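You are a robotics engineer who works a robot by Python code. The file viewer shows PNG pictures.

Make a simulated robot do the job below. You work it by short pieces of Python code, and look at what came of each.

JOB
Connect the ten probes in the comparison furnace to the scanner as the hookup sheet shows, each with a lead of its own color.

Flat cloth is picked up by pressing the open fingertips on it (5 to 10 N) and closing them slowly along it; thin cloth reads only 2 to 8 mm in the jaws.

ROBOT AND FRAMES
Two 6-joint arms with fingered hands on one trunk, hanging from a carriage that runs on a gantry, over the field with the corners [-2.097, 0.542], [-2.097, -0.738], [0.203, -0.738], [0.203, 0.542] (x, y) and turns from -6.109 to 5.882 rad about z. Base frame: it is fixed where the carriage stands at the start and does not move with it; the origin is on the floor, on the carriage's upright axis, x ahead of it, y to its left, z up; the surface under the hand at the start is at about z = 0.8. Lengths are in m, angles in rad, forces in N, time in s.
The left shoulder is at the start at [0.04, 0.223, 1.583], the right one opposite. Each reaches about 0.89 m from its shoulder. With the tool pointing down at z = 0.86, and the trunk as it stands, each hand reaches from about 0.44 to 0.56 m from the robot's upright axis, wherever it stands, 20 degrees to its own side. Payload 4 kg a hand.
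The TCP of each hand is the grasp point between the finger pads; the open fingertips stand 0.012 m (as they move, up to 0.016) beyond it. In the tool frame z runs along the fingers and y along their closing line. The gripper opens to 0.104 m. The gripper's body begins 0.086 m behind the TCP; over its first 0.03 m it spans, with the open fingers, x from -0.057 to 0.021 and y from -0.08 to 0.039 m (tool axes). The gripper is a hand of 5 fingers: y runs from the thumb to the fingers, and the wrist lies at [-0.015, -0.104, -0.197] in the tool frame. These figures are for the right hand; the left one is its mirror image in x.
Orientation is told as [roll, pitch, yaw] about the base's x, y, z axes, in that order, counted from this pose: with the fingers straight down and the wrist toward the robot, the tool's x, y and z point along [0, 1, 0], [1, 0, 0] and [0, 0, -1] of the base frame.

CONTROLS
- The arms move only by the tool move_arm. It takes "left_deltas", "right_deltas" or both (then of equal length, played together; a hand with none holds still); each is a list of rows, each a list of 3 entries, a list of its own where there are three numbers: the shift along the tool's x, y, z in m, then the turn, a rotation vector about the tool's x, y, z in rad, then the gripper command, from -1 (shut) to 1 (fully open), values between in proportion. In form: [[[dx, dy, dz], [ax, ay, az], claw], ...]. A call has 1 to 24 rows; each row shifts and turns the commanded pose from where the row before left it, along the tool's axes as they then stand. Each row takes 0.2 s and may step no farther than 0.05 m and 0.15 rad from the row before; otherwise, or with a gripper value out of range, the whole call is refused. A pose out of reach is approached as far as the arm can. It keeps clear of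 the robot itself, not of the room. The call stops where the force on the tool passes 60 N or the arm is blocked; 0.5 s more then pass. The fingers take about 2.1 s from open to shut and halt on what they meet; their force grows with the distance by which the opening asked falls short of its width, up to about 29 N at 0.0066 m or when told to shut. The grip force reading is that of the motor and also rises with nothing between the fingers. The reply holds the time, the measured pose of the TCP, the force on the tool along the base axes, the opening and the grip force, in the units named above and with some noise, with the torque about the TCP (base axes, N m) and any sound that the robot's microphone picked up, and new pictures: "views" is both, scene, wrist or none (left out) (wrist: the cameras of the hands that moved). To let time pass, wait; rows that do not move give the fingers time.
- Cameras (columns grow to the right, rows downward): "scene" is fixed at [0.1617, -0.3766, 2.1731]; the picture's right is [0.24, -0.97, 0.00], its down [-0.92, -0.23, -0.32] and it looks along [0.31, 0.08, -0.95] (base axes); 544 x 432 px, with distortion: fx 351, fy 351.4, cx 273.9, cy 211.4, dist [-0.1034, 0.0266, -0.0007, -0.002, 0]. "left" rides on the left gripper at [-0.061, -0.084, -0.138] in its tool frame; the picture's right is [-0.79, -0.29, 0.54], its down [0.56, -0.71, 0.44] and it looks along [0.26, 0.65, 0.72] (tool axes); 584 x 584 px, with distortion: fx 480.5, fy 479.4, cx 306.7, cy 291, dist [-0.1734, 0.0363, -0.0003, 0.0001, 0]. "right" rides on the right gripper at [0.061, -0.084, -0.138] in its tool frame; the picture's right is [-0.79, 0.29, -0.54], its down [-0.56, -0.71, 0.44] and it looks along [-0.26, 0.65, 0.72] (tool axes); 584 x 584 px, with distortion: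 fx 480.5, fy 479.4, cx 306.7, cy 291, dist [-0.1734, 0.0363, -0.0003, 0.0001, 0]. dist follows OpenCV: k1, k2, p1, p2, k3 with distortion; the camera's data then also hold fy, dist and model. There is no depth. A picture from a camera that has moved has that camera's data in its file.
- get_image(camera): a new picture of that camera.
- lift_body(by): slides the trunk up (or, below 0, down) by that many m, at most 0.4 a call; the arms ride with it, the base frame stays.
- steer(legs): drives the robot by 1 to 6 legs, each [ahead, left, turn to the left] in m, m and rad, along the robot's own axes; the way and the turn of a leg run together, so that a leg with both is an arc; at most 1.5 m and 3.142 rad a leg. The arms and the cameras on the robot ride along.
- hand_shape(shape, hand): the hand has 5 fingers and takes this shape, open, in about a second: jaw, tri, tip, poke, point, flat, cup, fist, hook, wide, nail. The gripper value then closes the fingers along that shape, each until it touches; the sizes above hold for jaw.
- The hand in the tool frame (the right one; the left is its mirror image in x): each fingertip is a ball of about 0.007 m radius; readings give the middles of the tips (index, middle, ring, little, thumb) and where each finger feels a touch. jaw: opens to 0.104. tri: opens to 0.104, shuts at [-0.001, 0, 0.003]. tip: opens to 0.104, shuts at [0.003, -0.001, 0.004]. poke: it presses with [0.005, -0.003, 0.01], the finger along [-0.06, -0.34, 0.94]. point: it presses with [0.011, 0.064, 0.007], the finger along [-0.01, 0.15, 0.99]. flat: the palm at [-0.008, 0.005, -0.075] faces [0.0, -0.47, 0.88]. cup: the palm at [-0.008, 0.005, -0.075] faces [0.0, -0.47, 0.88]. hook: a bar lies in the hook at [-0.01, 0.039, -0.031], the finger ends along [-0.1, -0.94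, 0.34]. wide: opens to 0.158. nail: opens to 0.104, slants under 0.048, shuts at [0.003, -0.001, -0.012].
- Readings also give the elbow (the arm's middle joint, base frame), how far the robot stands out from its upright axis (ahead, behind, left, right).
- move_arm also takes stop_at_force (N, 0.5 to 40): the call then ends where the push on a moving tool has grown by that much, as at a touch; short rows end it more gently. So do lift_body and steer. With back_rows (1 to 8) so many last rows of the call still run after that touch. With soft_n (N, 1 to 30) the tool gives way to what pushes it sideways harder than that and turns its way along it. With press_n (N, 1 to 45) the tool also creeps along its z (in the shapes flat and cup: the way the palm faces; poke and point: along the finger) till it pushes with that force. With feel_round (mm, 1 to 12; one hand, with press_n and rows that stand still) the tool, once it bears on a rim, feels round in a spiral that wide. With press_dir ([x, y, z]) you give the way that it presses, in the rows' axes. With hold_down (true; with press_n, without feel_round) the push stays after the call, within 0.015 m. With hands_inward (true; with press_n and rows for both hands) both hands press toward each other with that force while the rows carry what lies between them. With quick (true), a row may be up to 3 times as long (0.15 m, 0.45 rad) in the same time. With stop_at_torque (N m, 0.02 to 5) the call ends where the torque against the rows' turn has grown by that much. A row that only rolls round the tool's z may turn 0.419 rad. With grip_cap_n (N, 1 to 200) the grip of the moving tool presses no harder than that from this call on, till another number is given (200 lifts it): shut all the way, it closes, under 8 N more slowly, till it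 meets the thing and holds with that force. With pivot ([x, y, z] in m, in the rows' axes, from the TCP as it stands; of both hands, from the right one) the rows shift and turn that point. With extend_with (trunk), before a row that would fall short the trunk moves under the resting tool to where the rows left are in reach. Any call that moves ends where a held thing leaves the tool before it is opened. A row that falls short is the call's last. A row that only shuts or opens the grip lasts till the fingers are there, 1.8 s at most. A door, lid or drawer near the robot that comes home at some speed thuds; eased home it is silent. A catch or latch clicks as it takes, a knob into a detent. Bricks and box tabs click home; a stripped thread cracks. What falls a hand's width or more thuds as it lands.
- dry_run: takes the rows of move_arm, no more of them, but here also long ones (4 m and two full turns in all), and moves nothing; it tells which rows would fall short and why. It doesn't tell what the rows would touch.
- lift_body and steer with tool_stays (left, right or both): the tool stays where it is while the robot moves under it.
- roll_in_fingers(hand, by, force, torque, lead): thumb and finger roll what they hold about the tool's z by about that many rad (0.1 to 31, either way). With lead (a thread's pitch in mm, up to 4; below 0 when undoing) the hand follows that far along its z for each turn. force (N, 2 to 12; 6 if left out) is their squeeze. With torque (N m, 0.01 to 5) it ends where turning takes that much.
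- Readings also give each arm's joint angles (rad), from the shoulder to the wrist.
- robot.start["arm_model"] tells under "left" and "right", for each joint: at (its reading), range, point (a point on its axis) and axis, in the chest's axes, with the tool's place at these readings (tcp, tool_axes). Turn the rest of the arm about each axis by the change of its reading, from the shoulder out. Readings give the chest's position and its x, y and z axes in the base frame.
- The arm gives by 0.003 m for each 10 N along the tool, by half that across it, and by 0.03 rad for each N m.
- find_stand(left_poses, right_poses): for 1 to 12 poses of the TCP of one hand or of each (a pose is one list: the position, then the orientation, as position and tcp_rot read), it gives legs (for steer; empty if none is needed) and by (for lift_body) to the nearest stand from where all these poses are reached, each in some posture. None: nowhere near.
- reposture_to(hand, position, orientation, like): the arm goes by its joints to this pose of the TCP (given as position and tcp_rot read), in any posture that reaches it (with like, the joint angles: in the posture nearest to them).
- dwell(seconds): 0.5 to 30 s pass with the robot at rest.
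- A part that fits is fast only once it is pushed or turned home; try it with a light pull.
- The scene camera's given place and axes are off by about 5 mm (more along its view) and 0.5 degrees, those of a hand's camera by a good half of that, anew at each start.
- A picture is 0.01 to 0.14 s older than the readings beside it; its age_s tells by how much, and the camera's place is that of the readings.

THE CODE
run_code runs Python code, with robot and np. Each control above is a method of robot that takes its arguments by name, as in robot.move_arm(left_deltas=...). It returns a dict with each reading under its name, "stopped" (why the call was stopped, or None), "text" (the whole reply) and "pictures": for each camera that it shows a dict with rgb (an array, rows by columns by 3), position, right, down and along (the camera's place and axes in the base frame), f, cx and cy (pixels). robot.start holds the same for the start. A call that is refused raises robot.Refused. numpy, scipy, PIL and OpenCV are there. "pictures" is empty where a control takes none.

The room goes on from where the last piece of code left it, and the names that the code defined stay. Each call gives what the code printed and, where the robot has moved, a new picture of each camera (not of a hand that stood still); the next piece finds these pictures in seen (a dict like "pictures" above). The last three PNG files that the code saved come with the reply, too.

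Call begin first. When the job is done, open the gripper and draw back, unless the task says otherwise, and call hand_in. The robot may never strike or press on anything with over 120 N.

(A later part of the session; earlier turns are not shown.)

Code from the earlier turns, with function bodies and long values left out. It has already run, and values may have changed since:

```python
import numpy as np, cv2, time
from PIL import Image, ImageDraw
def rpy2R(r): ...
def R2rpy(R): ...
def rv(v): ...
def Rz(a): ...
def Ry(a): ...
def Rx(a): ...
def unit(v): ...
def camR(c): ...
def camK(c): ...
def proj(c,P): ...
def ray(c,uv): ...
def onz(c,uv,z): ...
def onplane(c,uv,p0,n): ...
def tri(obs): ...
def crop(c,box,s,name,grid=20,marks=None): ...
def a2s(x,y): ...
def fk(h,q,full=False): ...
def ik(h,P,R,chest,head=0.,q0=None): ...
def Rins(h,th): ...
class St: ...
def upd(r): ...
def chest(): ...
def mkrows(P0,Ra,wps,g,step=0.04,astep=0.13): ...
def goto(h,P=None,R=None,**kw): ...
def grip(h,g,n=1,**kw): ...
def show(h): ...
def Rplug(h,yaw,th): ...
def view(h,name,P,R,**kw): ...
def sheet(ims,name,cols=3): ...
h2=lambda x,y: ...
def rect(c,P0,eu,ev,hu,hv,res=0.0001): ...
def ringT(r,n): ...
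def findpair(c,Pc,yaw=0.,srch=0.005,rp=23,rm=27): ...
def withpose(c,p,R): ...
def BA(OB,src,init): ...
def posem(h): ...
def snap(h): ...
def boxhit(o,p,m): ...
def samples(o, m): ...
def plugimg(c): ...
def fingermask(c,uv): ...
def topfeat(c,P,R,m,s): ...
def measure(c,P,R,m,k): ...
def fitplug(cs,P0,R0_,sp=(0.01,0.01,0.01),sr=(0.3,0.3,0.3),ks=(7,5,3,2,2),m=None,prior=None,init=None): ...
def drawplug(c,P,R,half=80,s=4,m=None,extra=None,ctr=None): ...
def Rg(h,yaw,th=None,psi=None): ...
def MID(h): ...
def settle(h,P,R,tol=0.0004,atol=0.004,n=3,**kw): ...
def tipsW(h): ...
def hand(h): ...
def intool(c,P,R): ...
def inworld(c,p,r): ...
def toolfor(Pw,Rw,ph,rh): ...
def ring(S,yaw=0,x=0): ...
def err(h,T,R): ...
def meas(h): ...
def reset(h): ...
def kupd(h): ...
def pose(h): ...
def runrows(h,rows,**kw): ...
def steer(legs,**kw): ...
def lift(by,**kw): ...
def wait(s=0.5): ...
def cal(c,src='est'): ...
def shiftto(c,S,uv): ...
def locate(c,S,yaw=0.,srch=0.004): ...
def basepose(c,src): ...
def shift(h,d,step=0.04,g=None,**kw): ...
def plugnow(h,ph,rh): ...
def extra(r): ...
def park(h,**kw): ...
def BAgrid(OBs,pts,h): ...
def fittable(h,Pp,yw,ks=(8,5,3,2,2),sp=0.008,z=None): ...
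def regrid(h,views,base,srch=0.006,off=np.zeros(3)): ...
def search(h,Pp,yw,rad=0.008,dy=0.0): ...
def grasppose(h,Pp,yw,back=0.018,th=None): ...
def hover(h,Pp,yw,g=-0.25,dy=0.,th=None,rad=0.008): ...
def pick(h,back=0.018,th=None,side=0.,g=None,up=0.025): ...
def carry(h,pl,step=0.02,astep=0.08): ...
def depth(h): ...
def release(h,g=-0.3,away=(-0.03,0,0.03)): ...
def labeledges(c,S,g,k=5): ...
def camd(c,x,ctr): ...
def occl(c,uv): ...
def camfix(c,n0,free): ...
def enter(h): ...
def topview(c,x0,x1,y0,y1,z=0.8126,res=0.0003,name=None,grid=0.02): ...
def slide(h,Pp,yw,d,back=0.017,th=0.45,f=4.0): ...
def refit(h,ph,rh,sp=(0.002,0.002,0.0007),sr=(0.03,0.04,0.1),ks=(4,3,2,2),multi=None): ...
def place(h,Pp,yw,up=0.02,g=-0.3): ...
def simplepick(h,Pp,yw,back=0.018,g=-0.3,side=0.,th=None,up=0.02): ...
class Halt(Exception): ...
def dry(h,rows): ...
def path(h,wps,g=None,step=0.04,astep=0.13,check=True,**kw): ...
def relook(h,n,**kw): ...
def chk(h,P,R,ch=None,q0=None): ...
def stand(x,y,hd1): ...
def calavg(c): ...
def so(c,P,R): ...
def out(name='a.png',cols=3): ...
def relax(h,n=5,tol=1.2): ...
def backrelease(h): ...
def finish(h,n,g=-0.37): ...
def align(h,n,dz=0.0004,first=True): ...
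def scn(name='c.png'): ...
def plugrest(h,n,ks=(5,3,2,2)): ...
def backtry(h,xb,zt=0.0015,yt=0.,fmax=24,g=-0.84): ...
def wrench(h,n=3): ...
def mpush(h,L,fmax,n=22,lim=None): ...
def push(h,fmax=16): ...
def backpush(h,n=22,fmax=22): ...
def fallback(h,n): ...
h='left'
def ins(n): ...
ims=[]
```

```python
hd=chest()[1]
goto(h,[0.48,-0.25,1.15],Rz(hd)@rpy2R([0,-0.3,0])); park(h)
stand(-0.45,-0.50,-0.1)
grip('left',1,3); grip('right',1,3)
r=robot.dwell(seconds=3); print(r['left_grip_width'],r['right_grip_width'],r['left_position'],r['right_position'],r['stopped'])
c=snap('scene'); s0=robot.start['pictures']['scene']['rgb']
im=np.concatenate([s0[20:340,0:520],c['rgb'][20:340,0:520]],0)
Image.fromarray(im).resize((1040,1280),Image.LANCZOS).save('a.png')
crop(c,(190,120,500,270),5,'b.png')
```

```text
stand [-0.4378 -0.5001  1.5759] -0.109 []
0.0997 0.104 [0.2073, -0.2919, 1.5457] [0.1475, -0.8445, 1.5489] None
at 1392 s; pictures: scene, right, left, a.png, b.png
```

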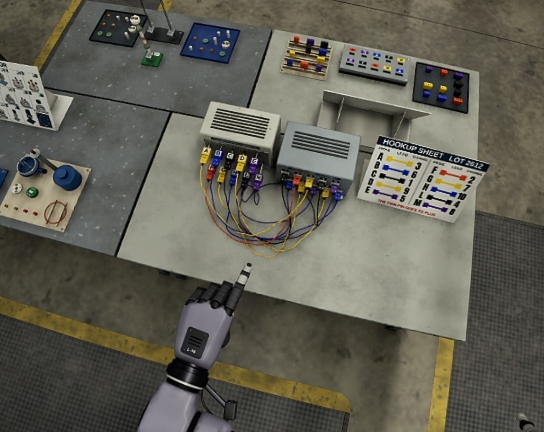

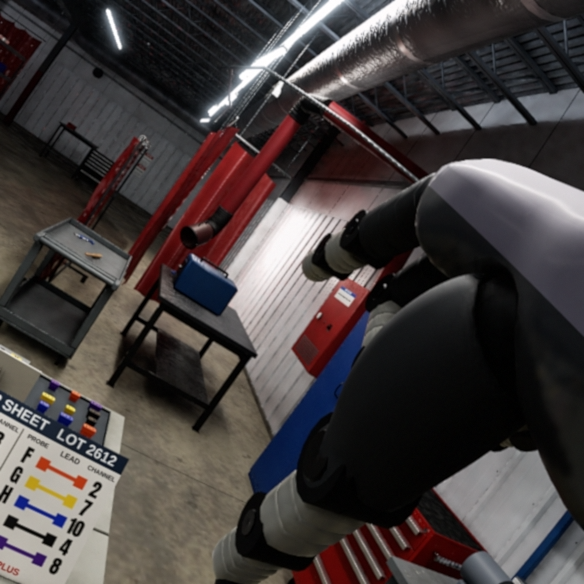

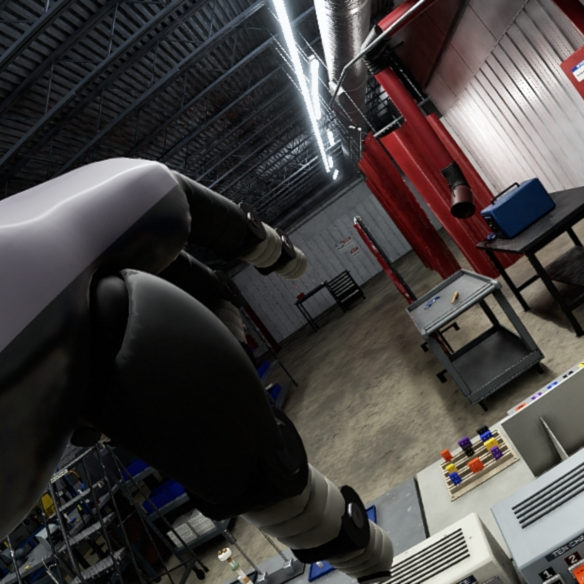

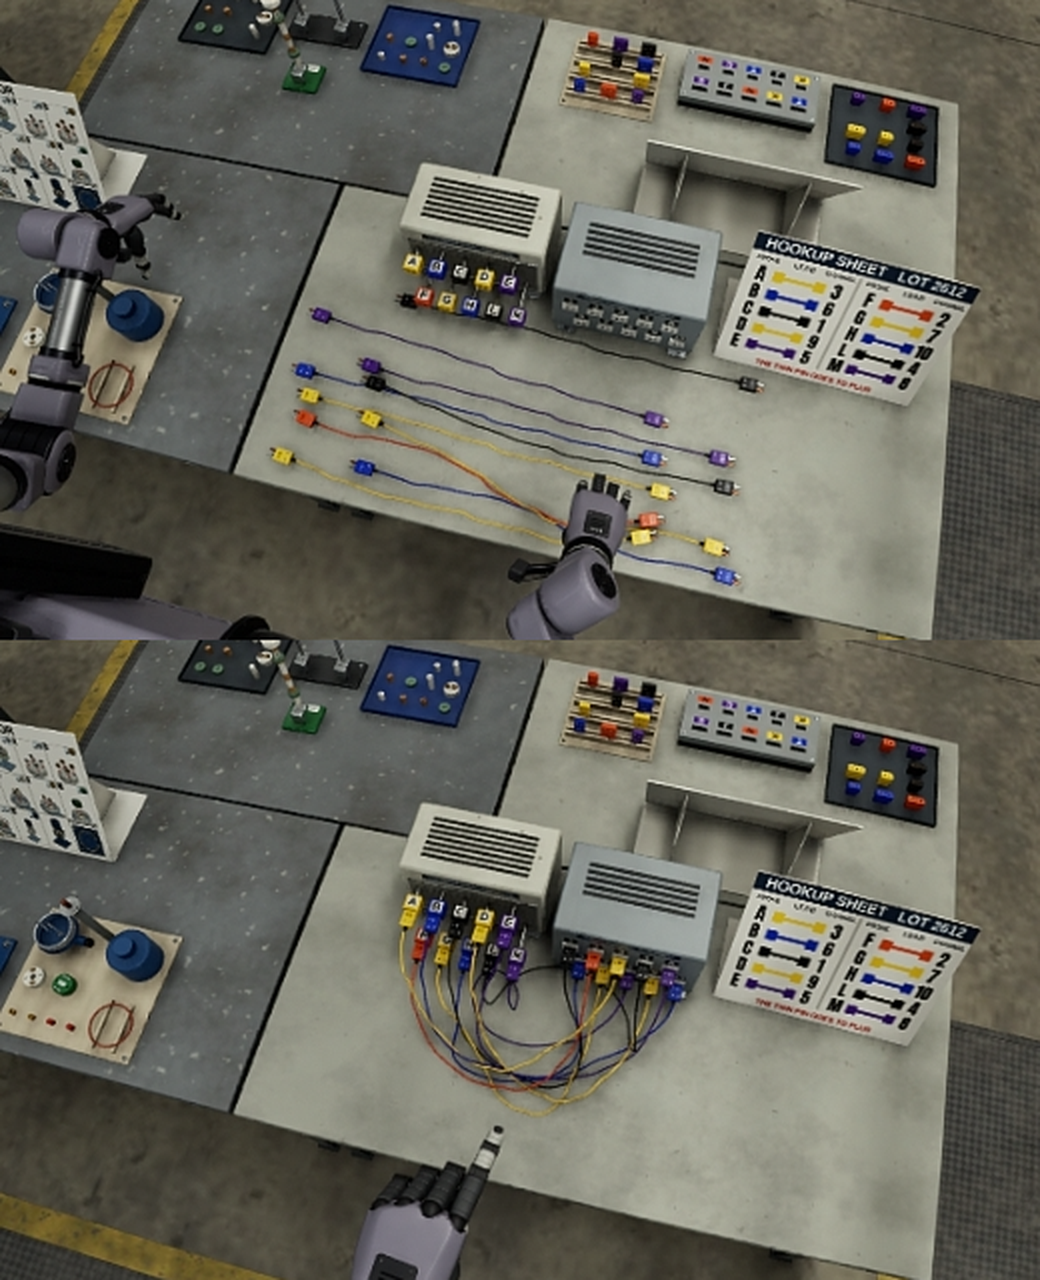

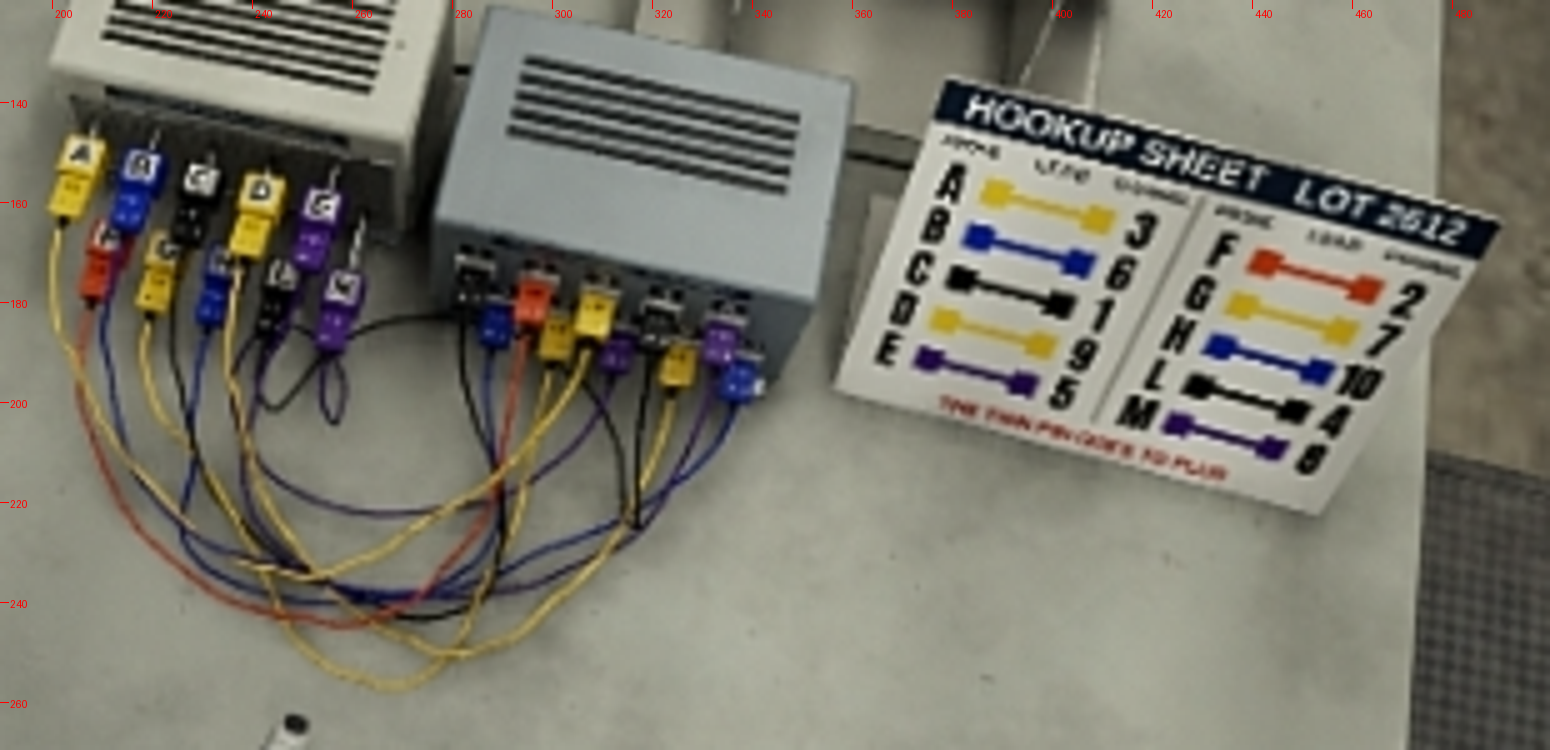

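Request:
hand_in()

```text
Handed in.
```

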